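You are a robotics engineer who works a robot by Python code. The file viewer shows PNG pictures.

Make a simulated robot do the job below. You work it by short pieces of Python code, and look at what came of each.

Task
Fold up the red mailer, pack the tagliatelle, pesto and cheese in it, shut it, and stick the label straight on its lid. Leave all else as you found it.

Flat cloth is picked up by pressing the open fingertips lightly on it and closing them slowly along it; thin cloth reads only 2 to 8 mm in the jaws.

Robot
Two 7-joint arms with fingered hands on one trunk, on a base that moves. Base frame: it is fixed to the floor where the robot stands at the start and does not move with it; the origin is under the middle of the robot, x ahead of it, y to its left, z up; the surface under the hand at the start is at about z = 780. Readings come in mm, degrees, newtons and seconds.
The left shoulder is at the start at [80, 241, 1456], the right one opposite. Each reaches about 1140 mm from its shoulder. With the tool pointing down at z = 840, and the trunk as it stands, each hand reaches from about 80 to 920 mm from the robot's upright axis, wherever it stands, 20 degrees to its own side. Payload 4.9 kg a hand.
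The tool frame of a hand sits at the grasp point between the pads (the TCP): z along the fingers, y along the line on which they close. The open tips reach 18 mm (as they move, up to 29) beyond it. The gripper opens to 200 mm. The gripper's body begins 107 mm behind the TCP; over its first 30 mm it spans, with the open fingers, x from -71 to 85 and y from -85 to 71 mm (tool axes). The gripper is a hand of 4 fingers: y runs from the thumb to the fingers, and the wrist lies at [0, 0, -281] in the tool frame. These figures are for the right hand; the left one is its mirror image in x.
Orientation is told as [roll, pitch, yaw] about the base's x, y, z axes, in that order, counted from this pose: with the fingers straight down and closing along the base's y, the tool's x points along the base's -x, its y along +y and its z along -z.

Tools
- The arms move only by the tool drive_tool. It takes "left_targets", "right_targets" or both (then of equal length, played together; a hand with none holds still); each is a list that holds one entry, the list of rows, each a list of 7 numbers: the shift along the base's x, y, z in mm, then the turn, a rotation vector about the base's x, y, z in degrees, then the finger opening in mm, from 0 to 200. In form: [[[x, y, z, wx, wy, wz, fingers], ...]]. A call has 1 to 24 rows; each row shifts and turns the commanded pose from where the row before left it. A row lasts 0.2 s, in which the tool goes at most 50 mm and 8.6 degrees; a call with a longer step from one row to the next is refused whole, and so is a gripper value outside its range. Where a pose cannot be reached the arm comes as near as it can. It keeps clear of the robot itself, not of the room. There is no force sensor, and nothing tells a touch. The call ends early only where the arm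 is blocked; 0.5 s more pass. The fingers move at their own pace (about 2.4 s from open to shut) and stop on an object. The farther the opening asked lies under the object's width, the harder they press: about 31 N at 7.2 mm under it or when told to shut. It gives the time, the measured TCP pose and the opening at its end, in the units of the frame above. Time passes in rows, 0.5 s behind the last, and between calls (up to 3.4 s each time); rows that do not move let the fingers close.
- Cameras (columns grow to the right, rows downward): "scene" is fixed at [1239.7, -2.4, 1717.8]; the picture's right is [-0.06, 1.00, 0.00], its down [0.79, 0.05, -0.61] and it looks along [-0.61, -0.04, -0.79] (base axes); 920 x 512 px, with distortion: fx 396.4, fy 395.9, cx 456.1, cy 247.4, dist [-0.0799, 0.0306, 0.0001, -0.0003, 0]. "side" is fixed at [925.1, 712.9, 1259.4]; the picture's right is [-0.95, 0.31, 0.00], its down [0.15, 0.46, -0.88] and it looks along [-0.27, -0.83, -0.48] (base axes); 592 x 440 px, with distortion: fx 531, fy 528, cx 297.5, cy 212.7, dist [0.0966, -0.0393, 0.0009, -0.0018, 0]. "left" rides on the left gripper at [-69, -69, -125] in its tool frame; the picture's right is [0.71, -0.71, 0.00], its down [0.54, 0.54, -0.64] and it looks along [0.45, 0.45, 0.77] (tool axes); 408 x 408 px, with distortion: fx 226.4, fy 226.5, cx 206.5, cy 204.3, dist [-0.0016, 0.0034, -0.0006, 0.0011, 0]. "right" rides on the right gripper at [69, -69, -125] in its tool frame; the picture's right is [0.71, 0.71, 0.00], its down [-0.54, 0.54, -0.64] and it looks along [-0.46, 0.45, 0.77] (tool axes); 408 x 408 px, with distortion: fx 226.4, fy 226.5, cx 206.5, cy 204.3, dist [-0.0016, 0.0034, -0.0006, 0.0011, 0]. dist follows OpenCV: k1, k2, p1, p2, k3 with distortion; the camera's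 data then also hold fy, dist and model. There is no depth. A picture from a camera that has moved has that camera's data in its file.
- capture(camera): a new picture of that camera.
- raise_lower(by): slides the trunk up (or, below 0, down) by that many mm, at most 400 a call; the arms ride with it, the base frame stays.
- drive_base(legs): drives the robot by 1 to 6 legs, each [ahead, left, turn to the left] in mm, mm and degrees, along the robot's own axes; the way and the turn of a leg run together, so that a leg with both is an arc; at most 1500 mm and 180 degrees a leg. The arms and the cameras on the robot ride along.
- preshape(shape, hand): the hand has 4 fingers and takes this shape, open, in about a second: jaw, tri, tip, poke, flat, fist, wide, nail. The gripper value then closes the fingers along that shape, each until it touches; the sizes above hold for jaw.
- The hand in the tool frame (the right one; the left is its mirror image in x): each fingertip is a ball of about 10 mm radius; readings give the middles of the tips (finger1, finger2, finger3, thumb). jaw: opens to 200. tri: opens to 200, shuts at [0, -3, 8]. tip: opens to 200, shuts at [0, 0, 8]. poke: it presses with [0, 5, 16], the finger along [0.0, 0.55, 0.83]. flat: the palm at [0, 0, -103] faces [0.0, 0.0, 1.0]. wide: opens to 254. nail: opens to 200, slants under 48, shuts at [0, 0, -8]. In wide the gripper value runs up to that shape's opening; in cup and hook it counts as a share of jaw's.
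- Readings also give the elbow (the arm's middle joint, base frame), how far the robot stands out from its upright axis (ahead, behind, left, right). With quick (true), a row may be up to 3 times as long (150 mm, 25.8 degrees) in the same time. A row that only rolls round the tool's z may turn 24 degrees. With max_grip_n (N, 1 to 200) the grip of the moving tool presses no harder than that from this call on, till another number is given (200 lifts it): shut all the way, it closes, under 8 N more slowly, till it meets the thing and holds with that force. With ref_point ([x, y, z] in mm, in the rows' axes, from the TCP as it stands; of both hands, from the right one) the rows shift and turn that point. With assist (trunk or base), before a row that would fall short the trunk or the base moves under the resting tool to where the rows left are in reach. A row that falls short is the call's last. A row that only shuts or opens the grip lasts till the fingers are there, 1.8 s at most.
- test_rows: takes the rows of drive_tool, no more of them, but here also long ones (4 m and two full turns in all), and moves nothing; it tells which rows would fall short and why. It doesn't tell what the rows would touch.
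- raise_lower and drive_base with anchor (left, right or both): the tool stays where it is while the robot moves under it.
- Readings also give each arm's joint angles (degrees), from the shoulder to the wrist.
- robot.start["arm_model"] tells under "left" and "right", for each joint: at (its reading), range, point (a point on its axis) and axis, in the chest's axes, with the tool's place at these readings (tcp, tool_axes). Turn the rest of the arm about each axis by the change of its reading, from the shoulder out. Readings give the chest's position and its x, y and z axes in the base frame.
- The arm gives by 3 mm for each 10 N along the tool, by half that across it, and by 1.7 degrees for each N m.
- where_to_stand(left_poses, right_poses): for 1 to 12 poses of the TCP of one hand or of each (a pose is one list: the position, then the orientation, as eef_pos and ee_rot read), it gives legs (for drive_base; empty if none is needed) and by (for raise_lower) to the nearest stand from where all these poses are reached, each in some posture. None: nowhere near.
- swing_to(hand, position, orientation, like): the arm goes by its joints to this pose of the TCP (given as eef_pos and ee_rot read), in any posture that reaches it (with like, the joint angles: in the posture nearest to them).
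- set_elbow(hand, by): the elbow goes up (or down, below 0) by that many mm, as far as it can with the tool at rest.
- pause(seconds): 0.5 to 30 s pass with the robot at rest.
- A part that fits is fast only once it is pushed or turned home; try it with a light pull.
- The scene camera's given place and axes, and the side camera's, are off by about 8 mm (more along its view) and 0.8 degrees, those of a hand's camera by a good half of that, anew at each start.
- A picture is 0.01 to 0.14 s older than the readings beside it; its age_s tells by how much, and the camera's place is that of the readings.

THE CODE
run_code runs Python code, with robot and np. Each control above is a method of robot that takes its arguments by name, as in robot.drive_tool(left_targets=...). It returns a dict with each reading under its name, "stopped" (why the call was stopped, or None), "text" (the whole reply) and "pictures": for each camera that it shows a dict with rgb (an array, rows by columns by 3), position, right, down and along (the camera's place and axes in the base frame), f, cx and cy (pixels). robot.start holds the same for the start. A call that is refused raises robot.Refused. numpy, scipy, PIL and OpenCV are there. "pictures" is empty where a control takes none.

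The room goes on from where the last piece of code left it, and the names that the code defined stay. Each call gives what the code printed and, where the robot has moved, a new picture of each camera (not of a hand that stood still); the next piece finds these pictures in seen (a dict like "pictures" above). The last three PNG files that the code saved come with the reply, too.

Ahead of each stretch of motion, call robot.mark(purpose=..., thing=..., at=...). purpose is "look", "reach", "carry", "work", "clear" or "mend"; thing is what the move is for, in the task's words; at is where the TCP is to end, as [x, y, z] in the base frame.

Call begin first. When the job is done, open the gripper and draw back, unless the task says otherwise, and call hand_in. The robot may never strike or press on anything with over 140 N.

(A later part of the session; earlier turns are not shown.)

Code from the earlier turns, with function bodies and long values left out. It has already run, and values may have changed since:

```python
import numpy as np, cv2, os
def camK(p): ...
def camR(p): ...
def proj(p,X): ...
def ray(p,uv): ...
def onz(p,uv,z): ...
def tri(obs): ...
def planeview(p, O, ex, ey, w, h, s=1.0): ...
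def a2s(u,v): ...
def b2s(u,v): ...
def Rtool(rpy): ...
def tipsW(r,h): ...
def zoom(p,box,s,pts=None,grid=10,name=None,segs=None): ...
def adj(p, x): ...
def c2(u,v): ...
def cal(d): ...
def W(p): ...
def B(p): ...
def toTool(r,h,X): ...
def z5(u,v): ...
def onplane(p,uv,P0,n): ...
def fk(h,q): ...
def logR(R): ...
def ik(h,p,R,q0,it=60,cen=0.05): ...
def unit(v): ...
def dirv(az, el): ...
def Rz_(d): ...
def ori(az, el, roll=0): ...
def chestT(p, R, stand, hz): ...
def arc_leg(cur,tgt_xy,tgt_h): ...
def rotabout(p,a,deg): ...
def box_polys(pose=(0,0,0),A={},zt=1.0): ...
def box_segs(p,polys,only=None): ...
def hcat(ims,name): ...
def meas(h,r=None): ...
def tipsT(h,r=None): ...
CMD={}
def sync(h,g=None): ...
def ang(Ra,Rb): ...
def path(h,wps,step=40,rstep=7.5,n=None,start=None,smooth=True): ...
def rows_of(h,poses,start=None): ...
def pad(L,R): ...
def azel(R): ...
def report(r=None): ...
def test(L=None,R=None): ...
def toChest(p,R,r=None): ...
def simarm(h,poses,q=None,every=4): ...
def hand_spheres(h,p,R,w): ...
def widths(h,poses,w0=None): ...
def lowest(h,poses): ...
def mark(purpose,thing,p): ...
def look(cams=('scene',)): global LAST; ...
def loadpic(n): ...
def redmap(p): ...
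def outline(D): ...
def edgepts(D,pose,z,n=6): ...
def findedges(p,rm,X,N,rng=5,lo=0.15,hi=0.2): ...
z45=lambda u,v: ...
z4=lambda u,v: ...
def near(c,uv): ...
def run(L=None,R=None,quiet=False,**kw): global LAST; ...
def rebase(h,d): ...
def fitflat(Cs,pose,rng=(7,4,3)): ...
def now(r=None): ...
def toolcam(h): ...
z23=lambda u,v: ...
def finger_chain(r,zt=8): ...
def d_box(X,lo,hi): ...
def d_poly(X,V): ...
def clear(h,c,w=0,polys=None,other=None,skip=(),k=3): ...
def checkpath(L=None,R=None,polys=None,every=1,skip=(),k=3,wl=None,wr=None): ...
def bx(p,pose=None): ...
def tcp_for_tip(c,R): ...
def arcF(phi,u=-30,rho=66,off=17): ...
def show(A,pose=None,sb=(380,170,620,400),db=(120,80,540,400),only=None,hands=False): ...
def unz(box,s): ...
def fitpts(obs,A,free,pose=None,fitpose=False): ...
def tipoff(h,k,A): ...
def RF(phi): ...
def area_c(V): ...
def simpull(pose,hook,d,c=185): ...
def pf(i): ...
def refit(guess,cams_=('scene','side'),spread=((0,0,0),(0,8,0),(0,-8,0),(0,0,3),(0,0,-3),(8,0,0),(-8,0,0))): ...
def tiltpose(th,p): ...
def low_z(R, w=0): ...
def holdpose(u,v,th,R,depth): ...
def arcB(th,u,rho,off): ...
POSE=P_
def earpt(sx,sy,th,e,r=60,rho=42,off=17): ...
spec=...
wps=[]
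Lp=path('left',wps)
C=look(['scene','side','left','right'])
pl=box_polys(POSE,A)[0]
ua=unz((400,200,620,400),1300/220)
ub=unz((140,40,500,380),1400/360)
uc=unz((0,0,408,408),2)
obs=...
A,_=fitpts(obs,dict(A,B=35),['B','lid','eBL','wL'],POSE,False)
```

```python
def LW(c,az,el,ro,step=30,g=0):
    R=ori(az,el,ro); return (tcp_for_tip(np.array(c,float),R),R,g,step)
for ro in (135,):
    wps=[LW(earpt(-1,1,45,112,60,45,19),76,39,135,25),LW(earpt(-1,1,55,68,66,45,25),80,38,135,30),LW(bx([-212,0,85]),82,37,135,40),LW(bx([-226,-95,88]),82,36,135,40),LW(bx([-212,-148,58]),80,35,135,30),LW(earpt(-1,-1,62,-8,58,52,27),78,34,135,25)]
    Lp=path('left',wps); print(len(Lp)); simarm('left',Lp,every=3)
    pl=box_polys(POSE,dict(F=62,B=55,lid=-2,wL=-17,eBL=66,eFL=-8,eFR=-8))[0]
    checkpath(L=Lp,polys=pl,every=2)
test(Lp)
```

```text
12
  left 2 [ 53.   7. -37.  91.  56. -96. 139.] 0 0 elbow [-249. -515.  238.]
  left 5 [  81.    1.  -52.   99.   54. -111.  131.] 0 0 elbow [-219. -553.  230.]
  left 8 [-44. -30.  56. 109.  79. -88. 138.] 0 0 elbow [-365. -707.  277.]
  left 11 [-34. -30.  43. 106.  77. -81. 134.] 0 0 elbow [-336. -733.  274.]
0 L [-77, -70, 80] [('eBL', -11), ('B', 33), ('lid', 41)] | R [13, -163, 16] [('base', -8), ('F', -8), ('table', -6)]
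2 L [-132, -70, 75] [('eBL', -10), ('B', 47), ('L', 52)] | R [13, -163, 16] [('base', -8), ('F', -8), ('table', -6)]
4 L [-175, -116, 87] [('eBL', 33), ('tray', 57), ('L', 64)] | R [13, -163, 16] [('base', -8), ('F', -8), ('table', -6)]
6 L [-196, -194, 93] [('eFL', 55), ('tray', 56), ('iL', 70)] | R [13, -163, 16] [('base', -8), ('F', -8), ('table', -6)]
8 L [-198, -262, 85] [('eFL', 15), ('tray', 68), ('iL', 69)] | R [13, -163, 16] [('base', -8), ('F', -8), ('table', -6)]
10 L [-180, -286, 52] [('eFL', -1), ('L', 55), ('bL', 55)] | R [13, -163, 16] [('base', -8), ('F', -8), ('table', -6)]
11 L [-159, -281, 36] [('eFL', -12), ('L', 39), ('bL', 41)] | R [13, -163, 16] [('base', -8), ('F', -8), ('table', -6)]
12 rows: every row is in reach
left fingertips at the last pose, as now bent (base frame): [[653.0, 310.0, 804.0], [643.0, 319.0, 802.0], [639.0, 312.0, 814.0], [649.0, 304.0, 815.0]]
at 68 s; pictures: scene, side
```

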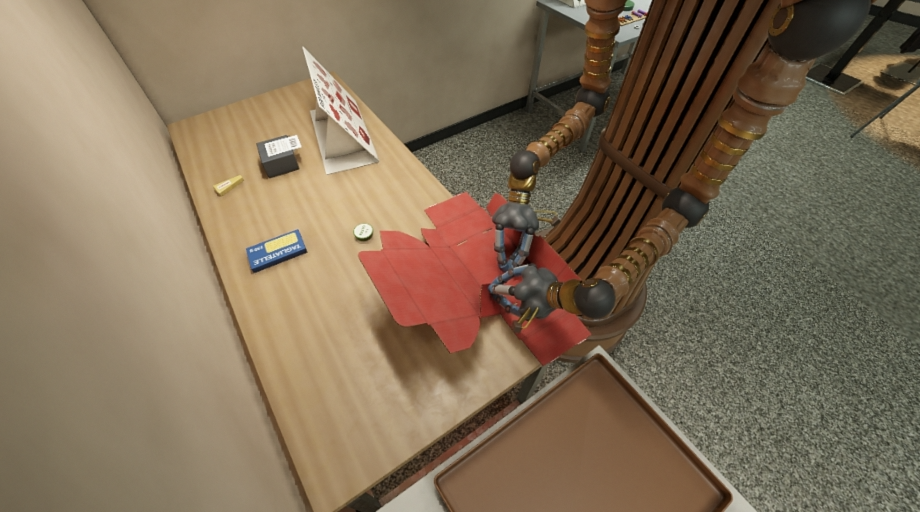

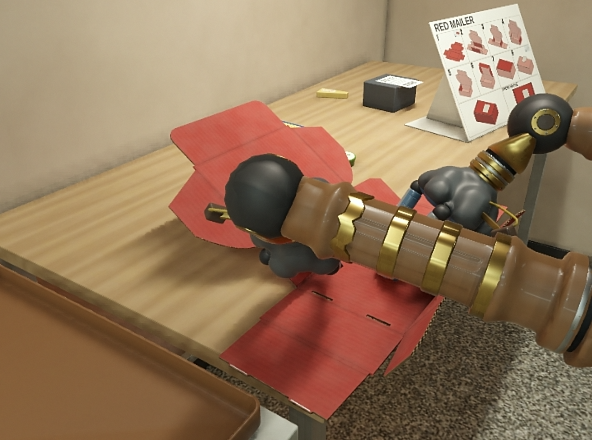

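```python
wps=[LW(earpt(-1,1,45,112,60,45,19),74,39,135,25),LW(earpt(-1,1,55,68,66,45,25),75,38,135,30),LW(bx([-212,0,85]),74,37,135,40),LW(bx([-226,-95,88]),72,36,135,40),LW(bx([-212,-150,60]),70,35,135,30),LW(earpt(-1,-1,62,-8,58,52,28),68,34,135,25)]
Lp=path('left',wps)
mark('reach','red mailer: front left ear',wps[-1][0])
run(Lp)
C=look(['scene','side','left','right'])
A=dict(F=62,B=55,lid=-2,eFL=0,eFR=-8,wL=-17,eBL=68)
show(A,POSE,sb=(380,160,620,380),db=(140,40,500,420))
pl=box_polys(POSE,A)[0]
hcat([zoom(C[h],(0,0,408,408),2,segs=box_segs(C[h],pl,['eBL','B','F','eFL']),grid=50) for h in ('left','right')],'c.png')
```

```text
left pos [-164.3 -283.8   34.9] err [-5.4 -0.4 -0.2] roterr [0.  0.2 0.1] azelroll [ 67.8  34.2 135.1] w 0.2 q [63.7, -23.0, -13.4, 110.5, 46.8, -111.0, 117.2] elbow [ -69. -641.  250.]
   tips [[-162.9, -278.0, 24.7], [-156.9, -290.3, 23.6], [-152.1, -286.6, 34.5], [-156.4, -273.5, 35.7]]
right pos [  16.9 -160.3   21.5] err [4.3 2.9 5.7] roterr [ 0.8 -0.2 -0.3] azelroll [-43.9  47.5  43.9] w 0.2 q [0.2, -16.7, -19.8, 110.5, 16.1, -57.5, 11.0] elbow [ 267. -692.  237.]
   tips [[2.7, -157.0, 20.8], [11.2, -148.1, 21.3], [21.9, -150.5, 13.2], [13.1, -161.3, 13.8]]
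t 70.8 stopped None chest z 1455.8 {"left joints allow a turn about the tool's z of": [10.0, -60.0]}
at 71 s; pictures: scene, right, left, side, a.png, b.png, c.png
```

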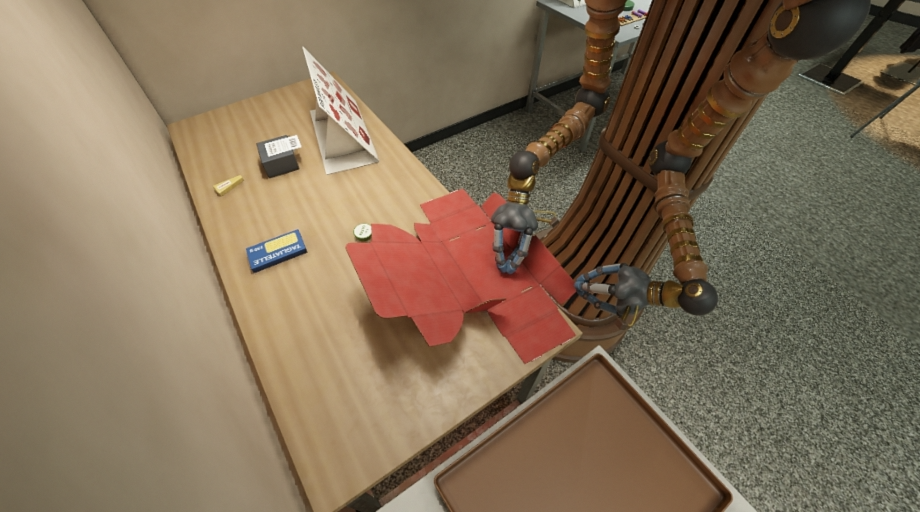

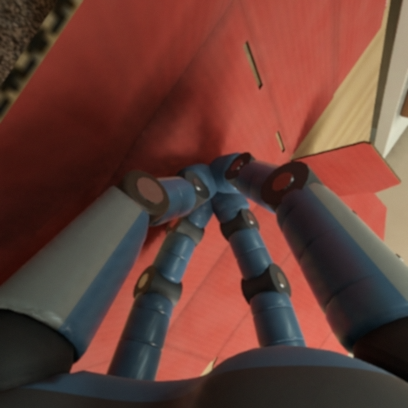

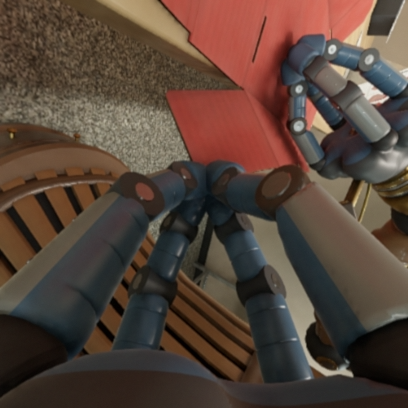

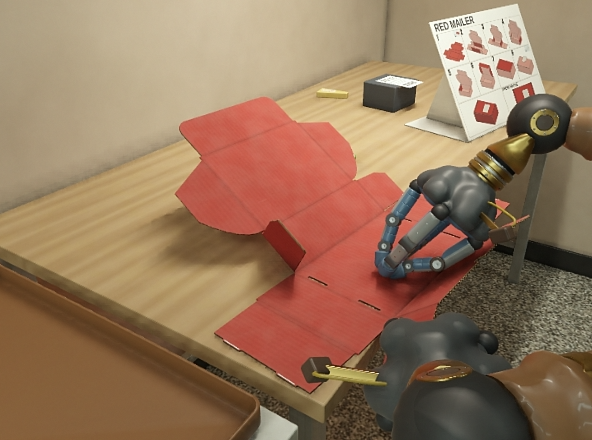

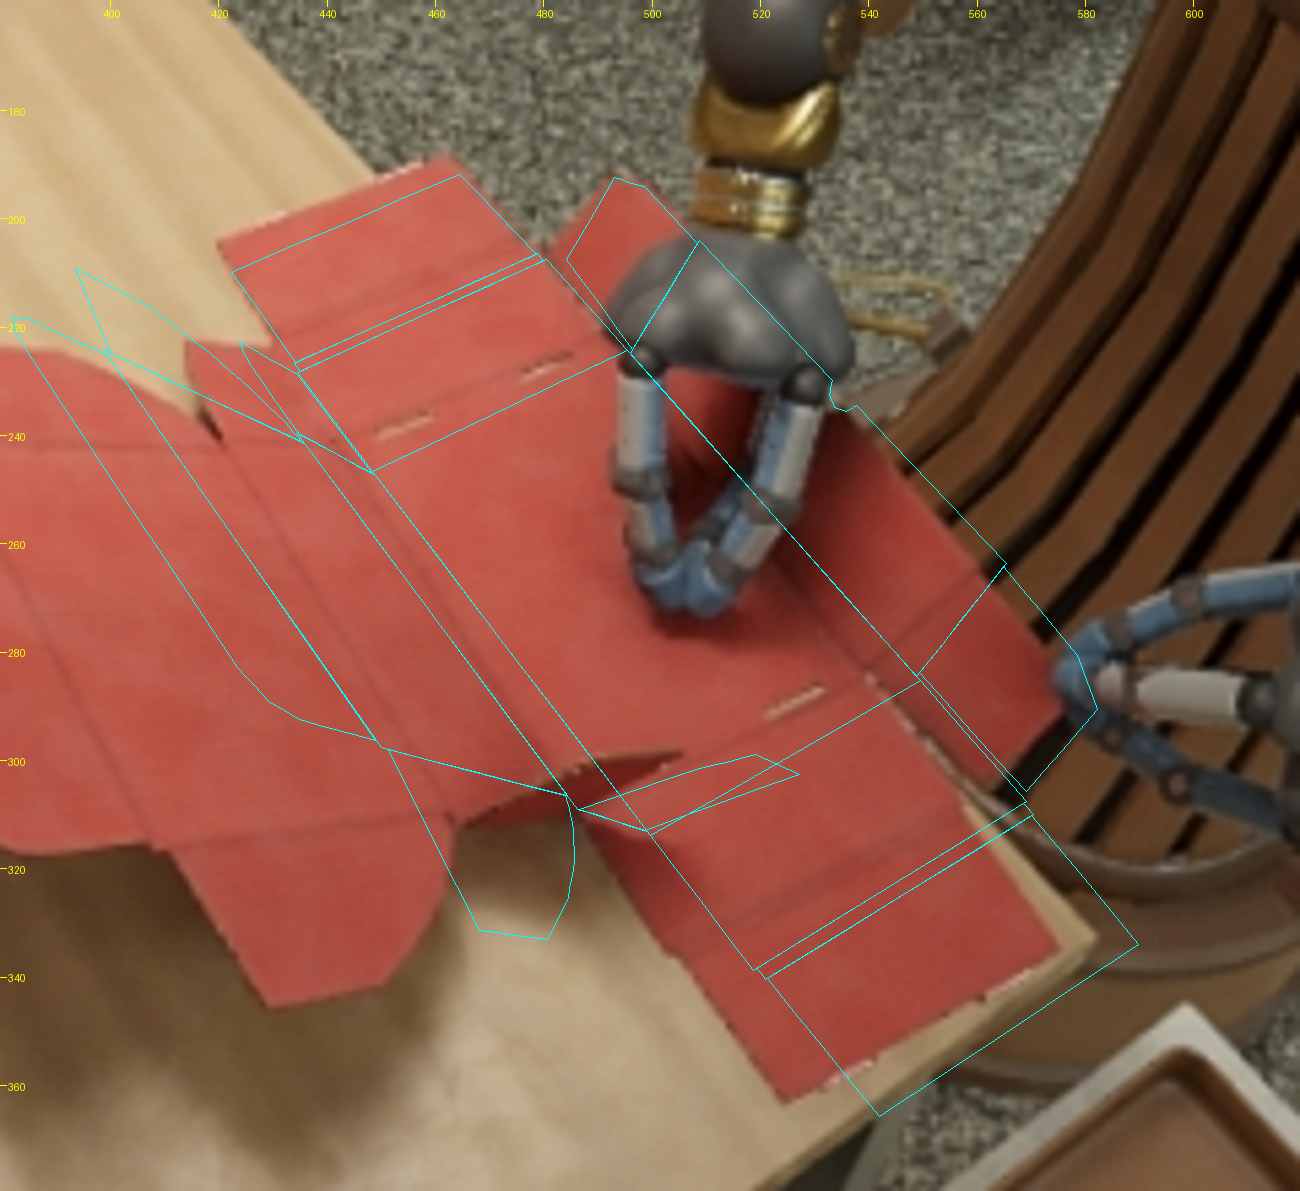

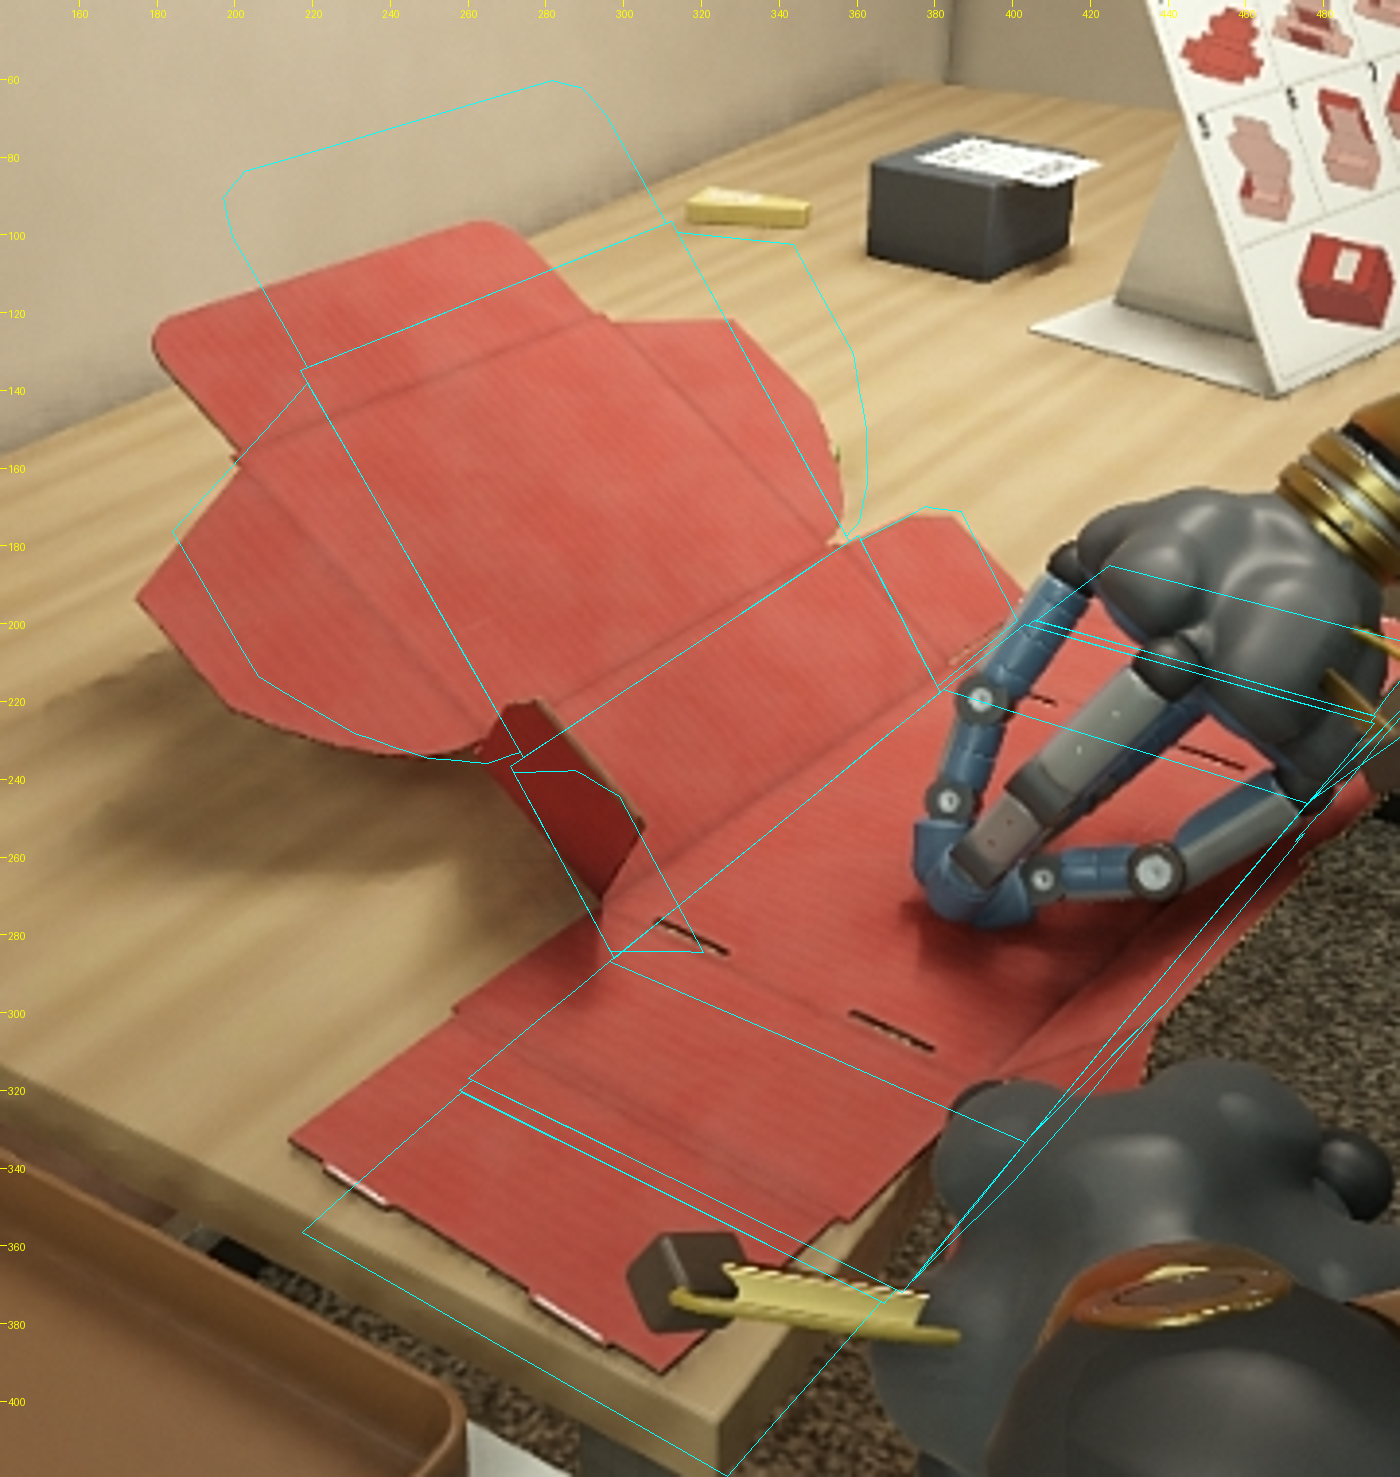

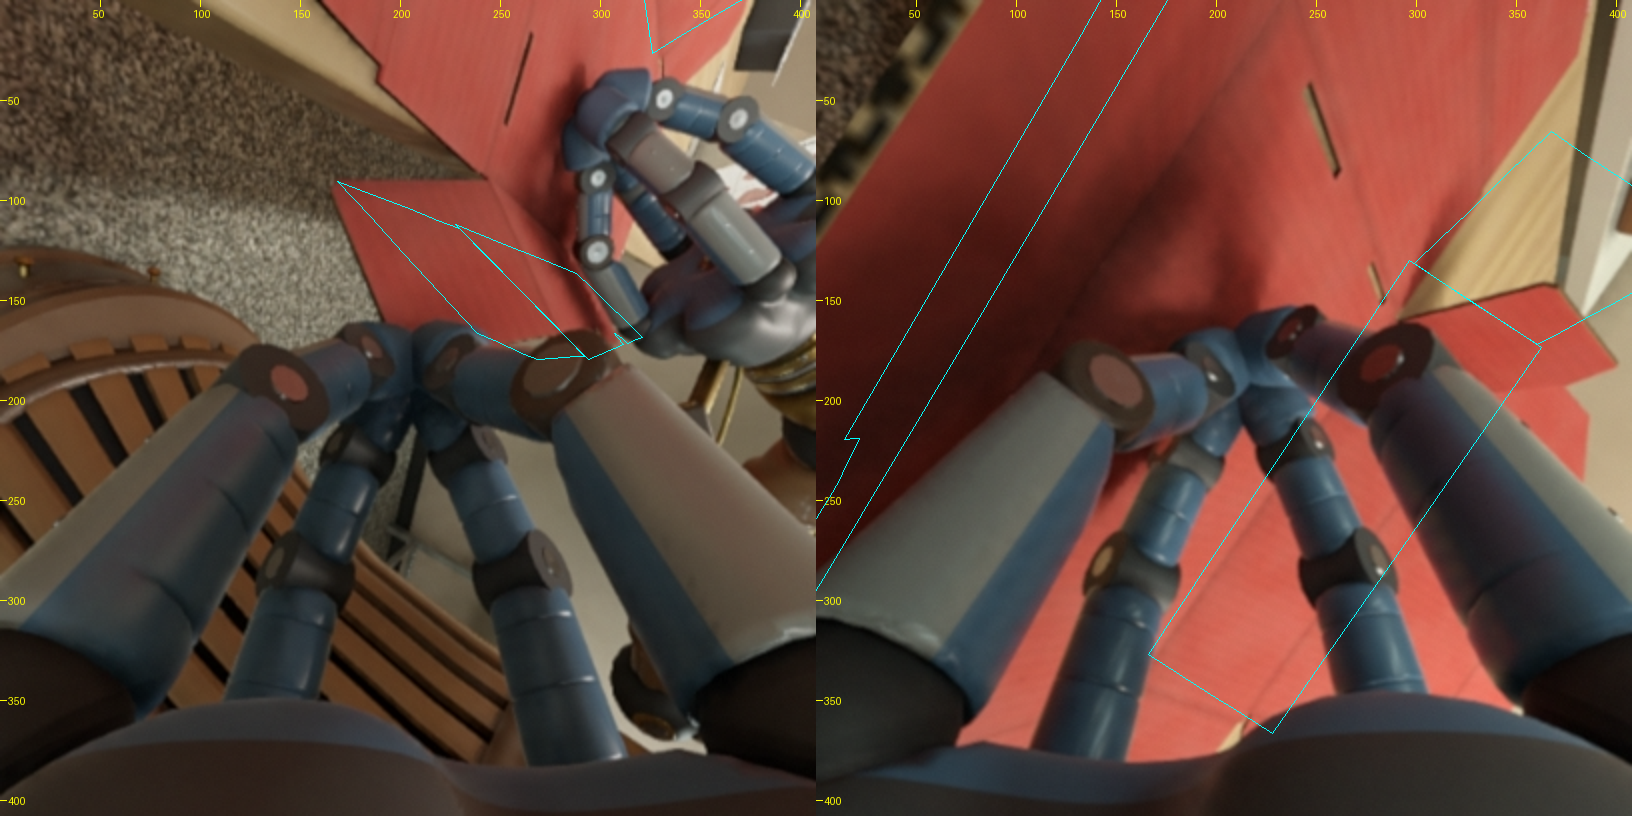

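```python
ua=unz((380,160,620,380),1300/240); ub=unz((140,40,500,420),1400/360); uc=unz((0,0,408,408),2)
ur=lambda x,y: uc(x-816,y)
obs=[('scene','base',(126,45.5),ua(404,425)),('scene','base',(126,-45.5),ua(546,367)),('scene','base',(-126,-45.5),ua(794,702)),('side','base',(-126,45.5),ub(692,935)),('side','base',(-126,-45.5),ub(893,1031)),('side','base',(126,-45.5),ub(1212,758)),
('scene','iR',(303.5,81),ua(216,243)),('scene','iR',(303.5,-81),ua(452,153)),('scene','iL',(-303.5,81),ua(787,1104)),('scene','iL',(-303.5,-81),ua(1061,949)),('side','iL',(-303.5,81),ub(288,1139)),('side','iL',(-303.5,-81),ub(662,1372)),
('scene','eBR',(211.9,151),ua(184,342)),('scene','lid',(-121,337.5),ua(153,848)),('side','lid',(121,337.5),ub(603,314)),('side','lid',(-121,337.5),ub(231,458)),('scene','wL',(-196,305),ua(271,1007)),('side','wL',(-196,305),ub(135,599)),
('side','eBL',(-211.9,89.5),ub(644,826)),('side','eBL',(-211.9,151),ub(539,700)),('scene','eBL',(-211.9,89.5),ua(683,753)),
('left','eFL',(-211.9,-89.5),uc(332,181)),('left','F',(-129,-86),uc(488,178)),('scene','eFL',(-211.9,-89.5),ua(993,790)),('scene','F',(-129,-169),ua(975,578)),('scene','eFR',(211.9,-151),ua(619,170)),
]
A,POSE=fitpts(obs,dict(A,B=35,F=45),['B','lid','eBL','wL','F','eFL','eFR'],POSE+np.array([25,25,0]),True)
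pl=box_polys(POSE,A)[0]
print(clear('left',meas('left')[:2],0,pl,k=4), clear('right',meas('right')[:2],0,pl,k=4))
print(pl['eFL'])
show(A,POSE,sb=(420,180,660,380),db=(200,160,540,440))
zoom(C['left'],(100,40,340,280),5,segs=box_segs(C['left'],pl,['F','eFL','L']),grid=50,name='c.png')
```

```text
{'B': 34.0, 'lid': -2.9, 'eBL': 70.4, 'wL': -15.3, 'F': 47.8, 'eFL': -24.2, 'eFR': -10.8} [  59.8 -132.6   -6.2] [ 0.4 -0.2  0.   0.  -0.2 -0.5  0.8  0.7  0.5  0.2 -0.3 -0.4 -0.1 -0.3 -0.1  0.4 -1.2  0.1  0.   0.2 -0.5  0.2  0.3  1.5  0.2 -0.9 -0.2  0.3 -0.2  0.3  0.9
 -0.3 -0.5  0.2 -0.3 -0.4  0.2 -0.2 -0.5 -0.2  1.6 -0.3 -0.1 -0.1 -1.5 -0.6 -2.1 -1.3 -0.5 -2.6 -0.4  0.8]
[('eFL', -2), ('tray', 54), ('F', 66), ('table', 66)] [('base', -2), ('table', 0), ('F', 2), ('eFR', 59)]
[[ -77.9 -206.2    3.2]
 [-155.8 -223.5  -19.2]
 [-160.3 -264.5   26.3]
 [-137.7 -267.5   42.1]
 [ -83.5 -258.3   61. ]]
at 71 s; pictures: a.png, b.png, c.png
```

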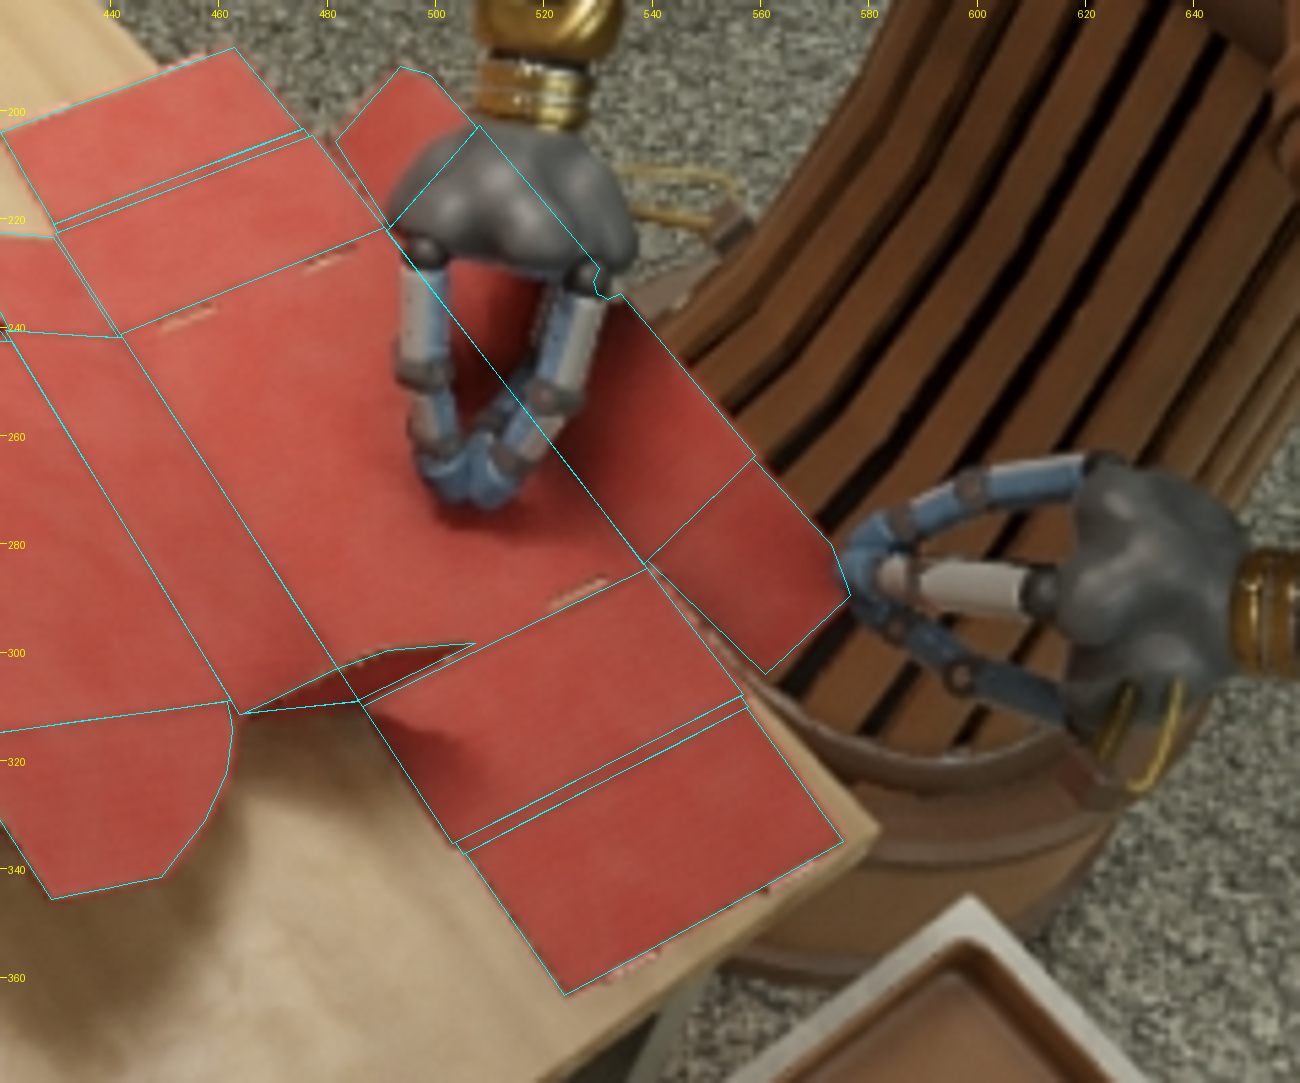

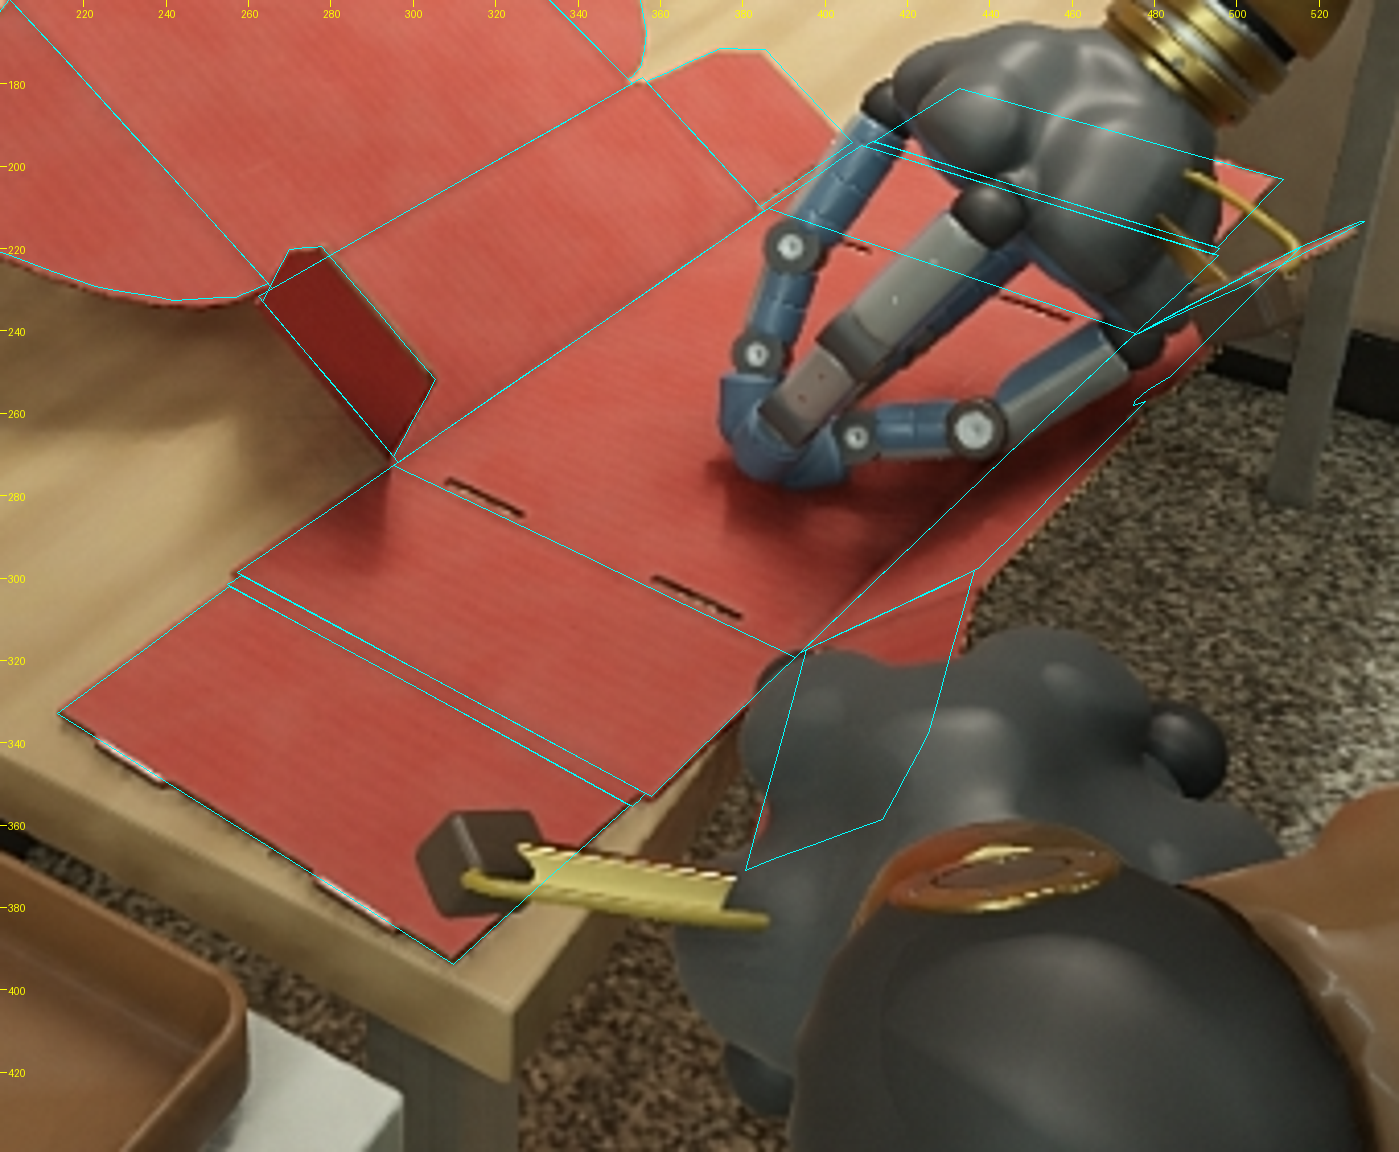

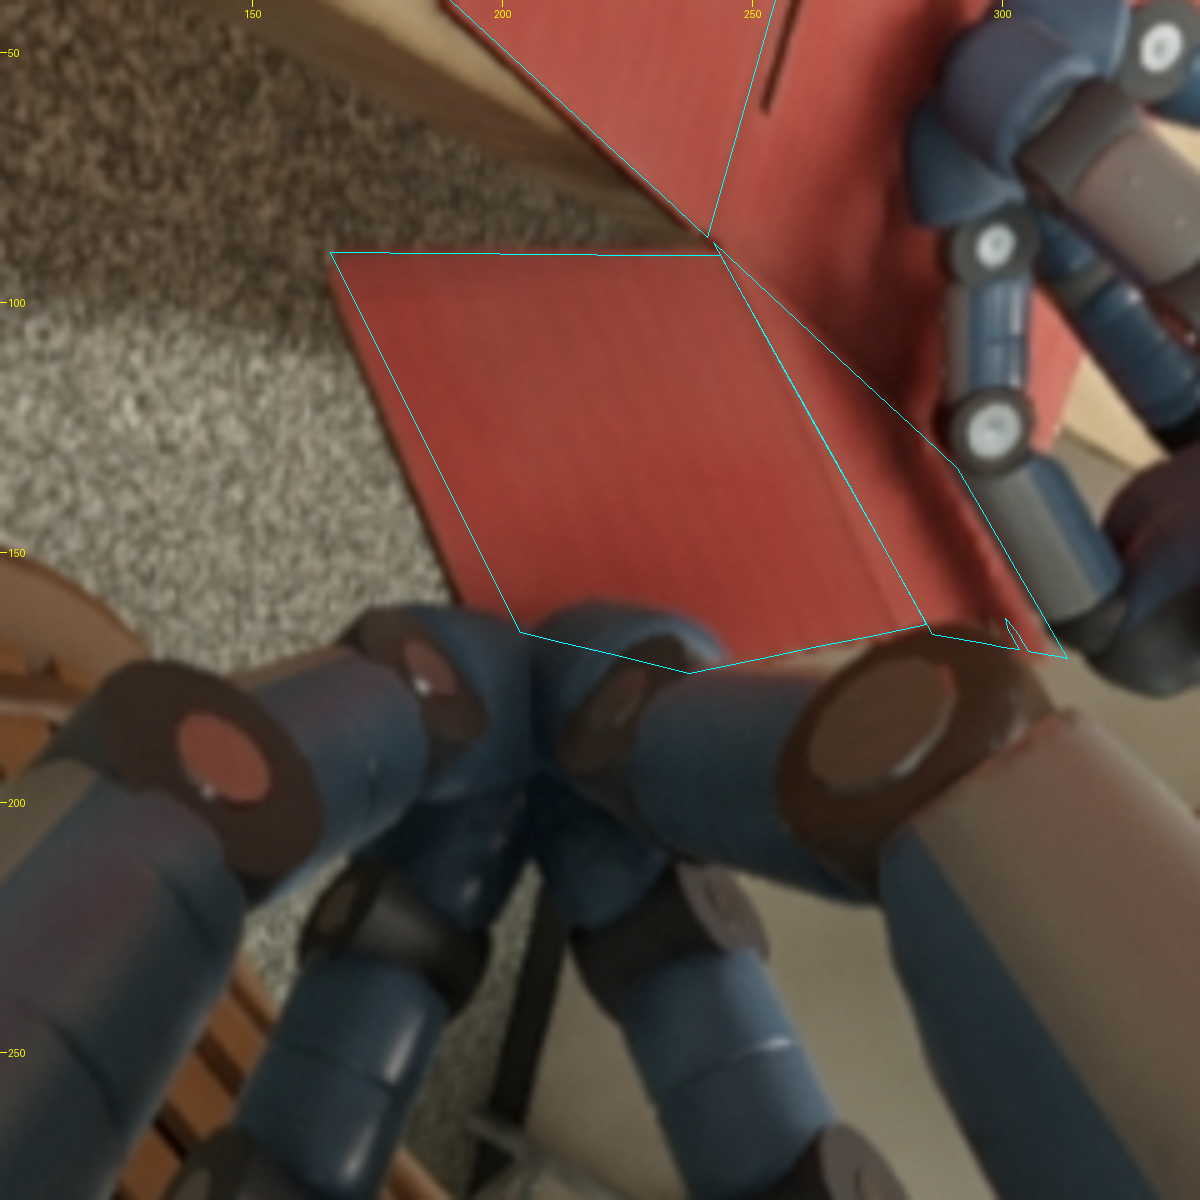

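```python
pl_,Rl_,_=CMD['left']; d=Rl_[:,2]
c0=pl_+8*d
wl=[(pl_-32*d,Rl_,0,25),LW(c0+np.array([-24,-36,2]),52,25,135,25),LW([-152,-312,3],34,15,135,25),LW(earpt(-1,-1,50,-20,55,45,46),20,10,135,25)]
Lp=path('left',wl)
Rh=ori(-72,58,45); ph=bx([25,4,0]); zc=low_z(Rh); print('zc',zc)
def holdat(u,v,R,depth):
    c=bx([u,v,0]); p=c-8*R[:,2]; p[2]=low_z(R)-depth; return p
pr,Rr,_=CMD['right']
wr=[(pr+np.array([4,4,20]),Rr,0,20),(holdat(15,0,Rh,-16),ori(-66,56,45),0,25),(holdat(25,4,Rh,-4),Rh,0,20),(holdat(25,4,Rh,7),Rh,0,10)]
Rp=path('right',wr); print(len(Lp),len(Rp))
n=max(len(Lp),len(Rp)); Lp=path('left',wl,n=n); Rp=path('right',wr,n=n)
for AA in (dict(A,eFL=-28),dict(A,eFL=-10,F=60)):
    checkpath(L=Lp,R=Rp,polys=box_polys(POSE,AA)[0],every=1,k=2)
simarm('left',Lp,every=3); test(Lp,Rp)
```

```text
zc 25.95030632953347
9 6
0 L [-181, -290, 51] [('eFL', 20), ('tray', 70)] | R [14, -161, 31] [('base', 8), ('table', 10)]
1 L [-183, -301, 51] [('eFL', 28), ('tray', 80)] | R [19, -158, 37] [('base', 14), ('table', 16)]
2 L [-183, -315, 45] [('eFL', 35), ('F', 93)] | R [31, -152, 39] [('base', 16), ('table', 18)]
3 L [-183, -322, 36] [('eFL', 37), ('F', 97)] | R [47, -146, 41] [('base', 17), ('table', 19)]
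4 L [-178, -322, 25] [('eFL', 33), ('F', 96)] | R [65, -140, 42] [('base', 18), ('table', 20)]
5 L [-168, -321, 13] [('eFL', 30), ('F', 91)] | R [78, -136, 42] [('base', 18), ('table', 20)]
6 L [-156, -319, 5] [('eFL', 30), ('F', 86)] | R [88, -133, 34] [('base', 10), ('table', 12)]
7 L [-142, -306, 0] [('eFL', 22), ('F', 73)] | R [89, -133, 25] [('base', 2), ('table', 4)]
8 L [-125, -285, -3] [('eFL', 9), ('F', 52)] | R [89, -133, 19] [('base', -5), ('table', -3)]
0 L [-181, -290, 51] [('eFL', 30), ('tray', 70)] | R [14, -161, 31] [('F', -6), ('base', 8)]
1 L [-183, -301, 51] [('eFL', 40), ('tray', 80)] | R [19, -158, 37] [('F', 1), ('base', 14)]
2 L [-183, -315, 45] [('eFL', 54), ('tray', 97)] | R [31, -152, 39] [('F', 14), ('base', 16)]
3 L [-183, -322, 36] [('eFL', 61), ('table', 105)] | R [47, -146, 41] [('base', 17), ('table', 19)]
4 L [-178, -322, 25] [('eFL', 62), ('table', 102)] | R [65, -140, 42] [('base', 18), ('table', 20)]
5 L [-168, -321, 13] [('eFL', 64), ('table', 98)] | R [78, -136, 42] [('base', 18), ('table', 20)]
6 L [-156, -319, 5] [('eFL', 66), ('table', 96)] | R [88, -133, 34] [('base', 10), ('table', 12)]
7 L [-142, -306, 0] [('eFL', 59), ('table', 83)] | R [89, -133, 25] [('base', 2), ('table', 4)]
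8 L [-125, -285, -3] [('eFL', 44), ('F', 61)] | R [89, -133, 19] [('base', -5), ('table', -3)]
  left 2 [  8. -32.  24. 111.  75. -83. 129.] 0 0 elbow [-191. -796.  276.]
  left 5 [ 22. -38.  14. 104.  88. -69. 116.] 0 0 elbow [-121. -821.  297.]
  left 8 [ 42. -42.  -1.  97.  99. -58. 100.] 0 0 elbow [ -24. -794.  314.]
9 rows: every row is in reach
left fingertips at the last pose, as now bent (base frame): [[629.0, 293.0, 768.0], [616.0, 288.0, 767.0], [618.0, 287.0, 780.0], [631.0, 292.0, 781.0]]
right fingertips at the last pose, as now bent (base frame): [[557.0, 60.0, 795.0], [561.0, 48.0, 795.0], [554.0, 39.0, 789.0], [548.0, 51.0, 791.0]]
at 71 s; pictures: scene, side
```

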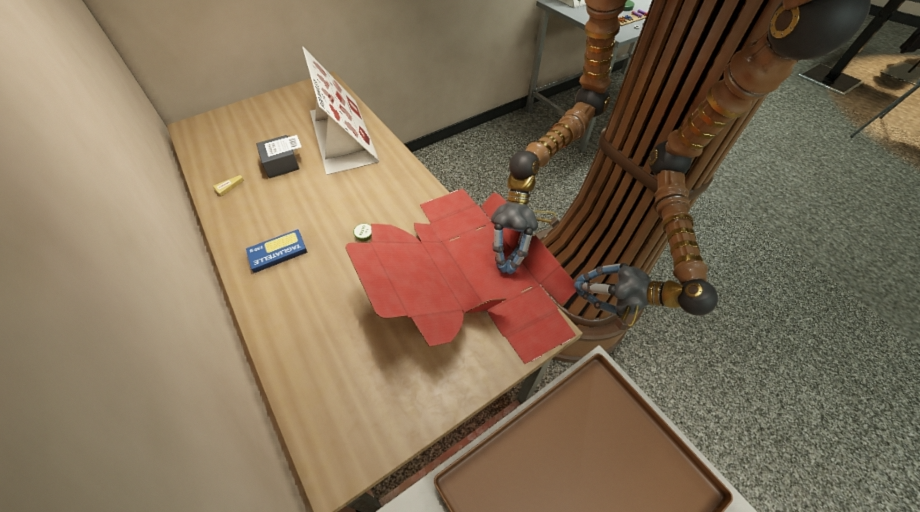

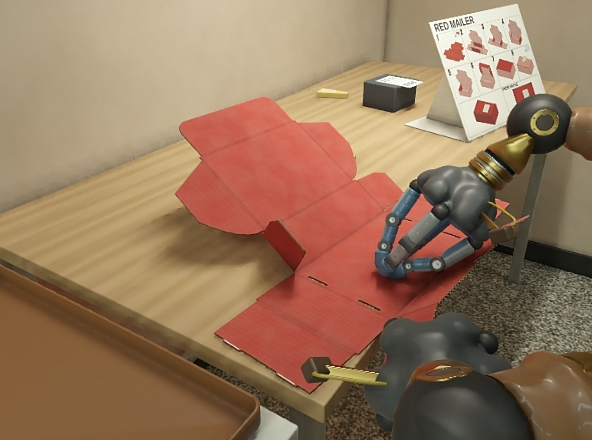

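```python
Lp=path('left',wl,n=10); Rp=[CMD['right']]*2+list(path('right',wr,n=8))
print(type(Lp[0]),len(Lp[0]))
mark('mend','red mailer: front left ear',wl[-1][0])
run(Lp,Rp)
C=look(['scene','side','left','right'])
show(A,POSE,sb=(420,180,660,380),db=(200,160,540,440))
pl=box_polys(POSE,A)[0]
hcat([zoom(C[h],(0,0,408,408),2,segs=box_segs(C[h],pl,['eBL','F','eFL']),grid=50) for h in ('left','right')],'c.png')
```

```text
<class 'tuple'> 3
left pos [-124.5 -285.4   -4.5] err [ 0.2 -0.7 -1.7] roterr [0.1 0.3 0.1] azelroll [ 19.8  10.1 135.3] w 0.2 q [81.9, -43.2, -4.6, 96.8, 75.4, -87.4, 98.3] elbow [  77. -633.  323.]
   tips [[-126.5, -276.9, -12.4], [-113.8, -279.9, -13.7], [-115.7, -276.9, -0.8], [-126.6, -273.7, 0.1]]
right pos [  90.8 -131.6   23.9] err [1.7 1.  4.9] roterr [0.4 0.2 0.5] azelroll [-72.1  57.7  44.5] w 0.2 q [1.3, -3.7, -9.8, 104.1, 28.6, -86.2, -19.3] elbow [ 278. -589.  228.]
   tips [[76.9, -135.4, 21.1], [80.8, -125.4, 20.6], [91.6, -122.4, 14.4], [88.6, -134.8, 15.2]]
t 73.3 stopped None chest z 1457.1 {"left joints allow a turn about the tool's z of": [70.0, -80.0], "right joints allow a turn about the tool's z of": [190.0, -150.0]}
at 73 s; pictures: scene, right, left, side, a.png, b.png, c.png
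```

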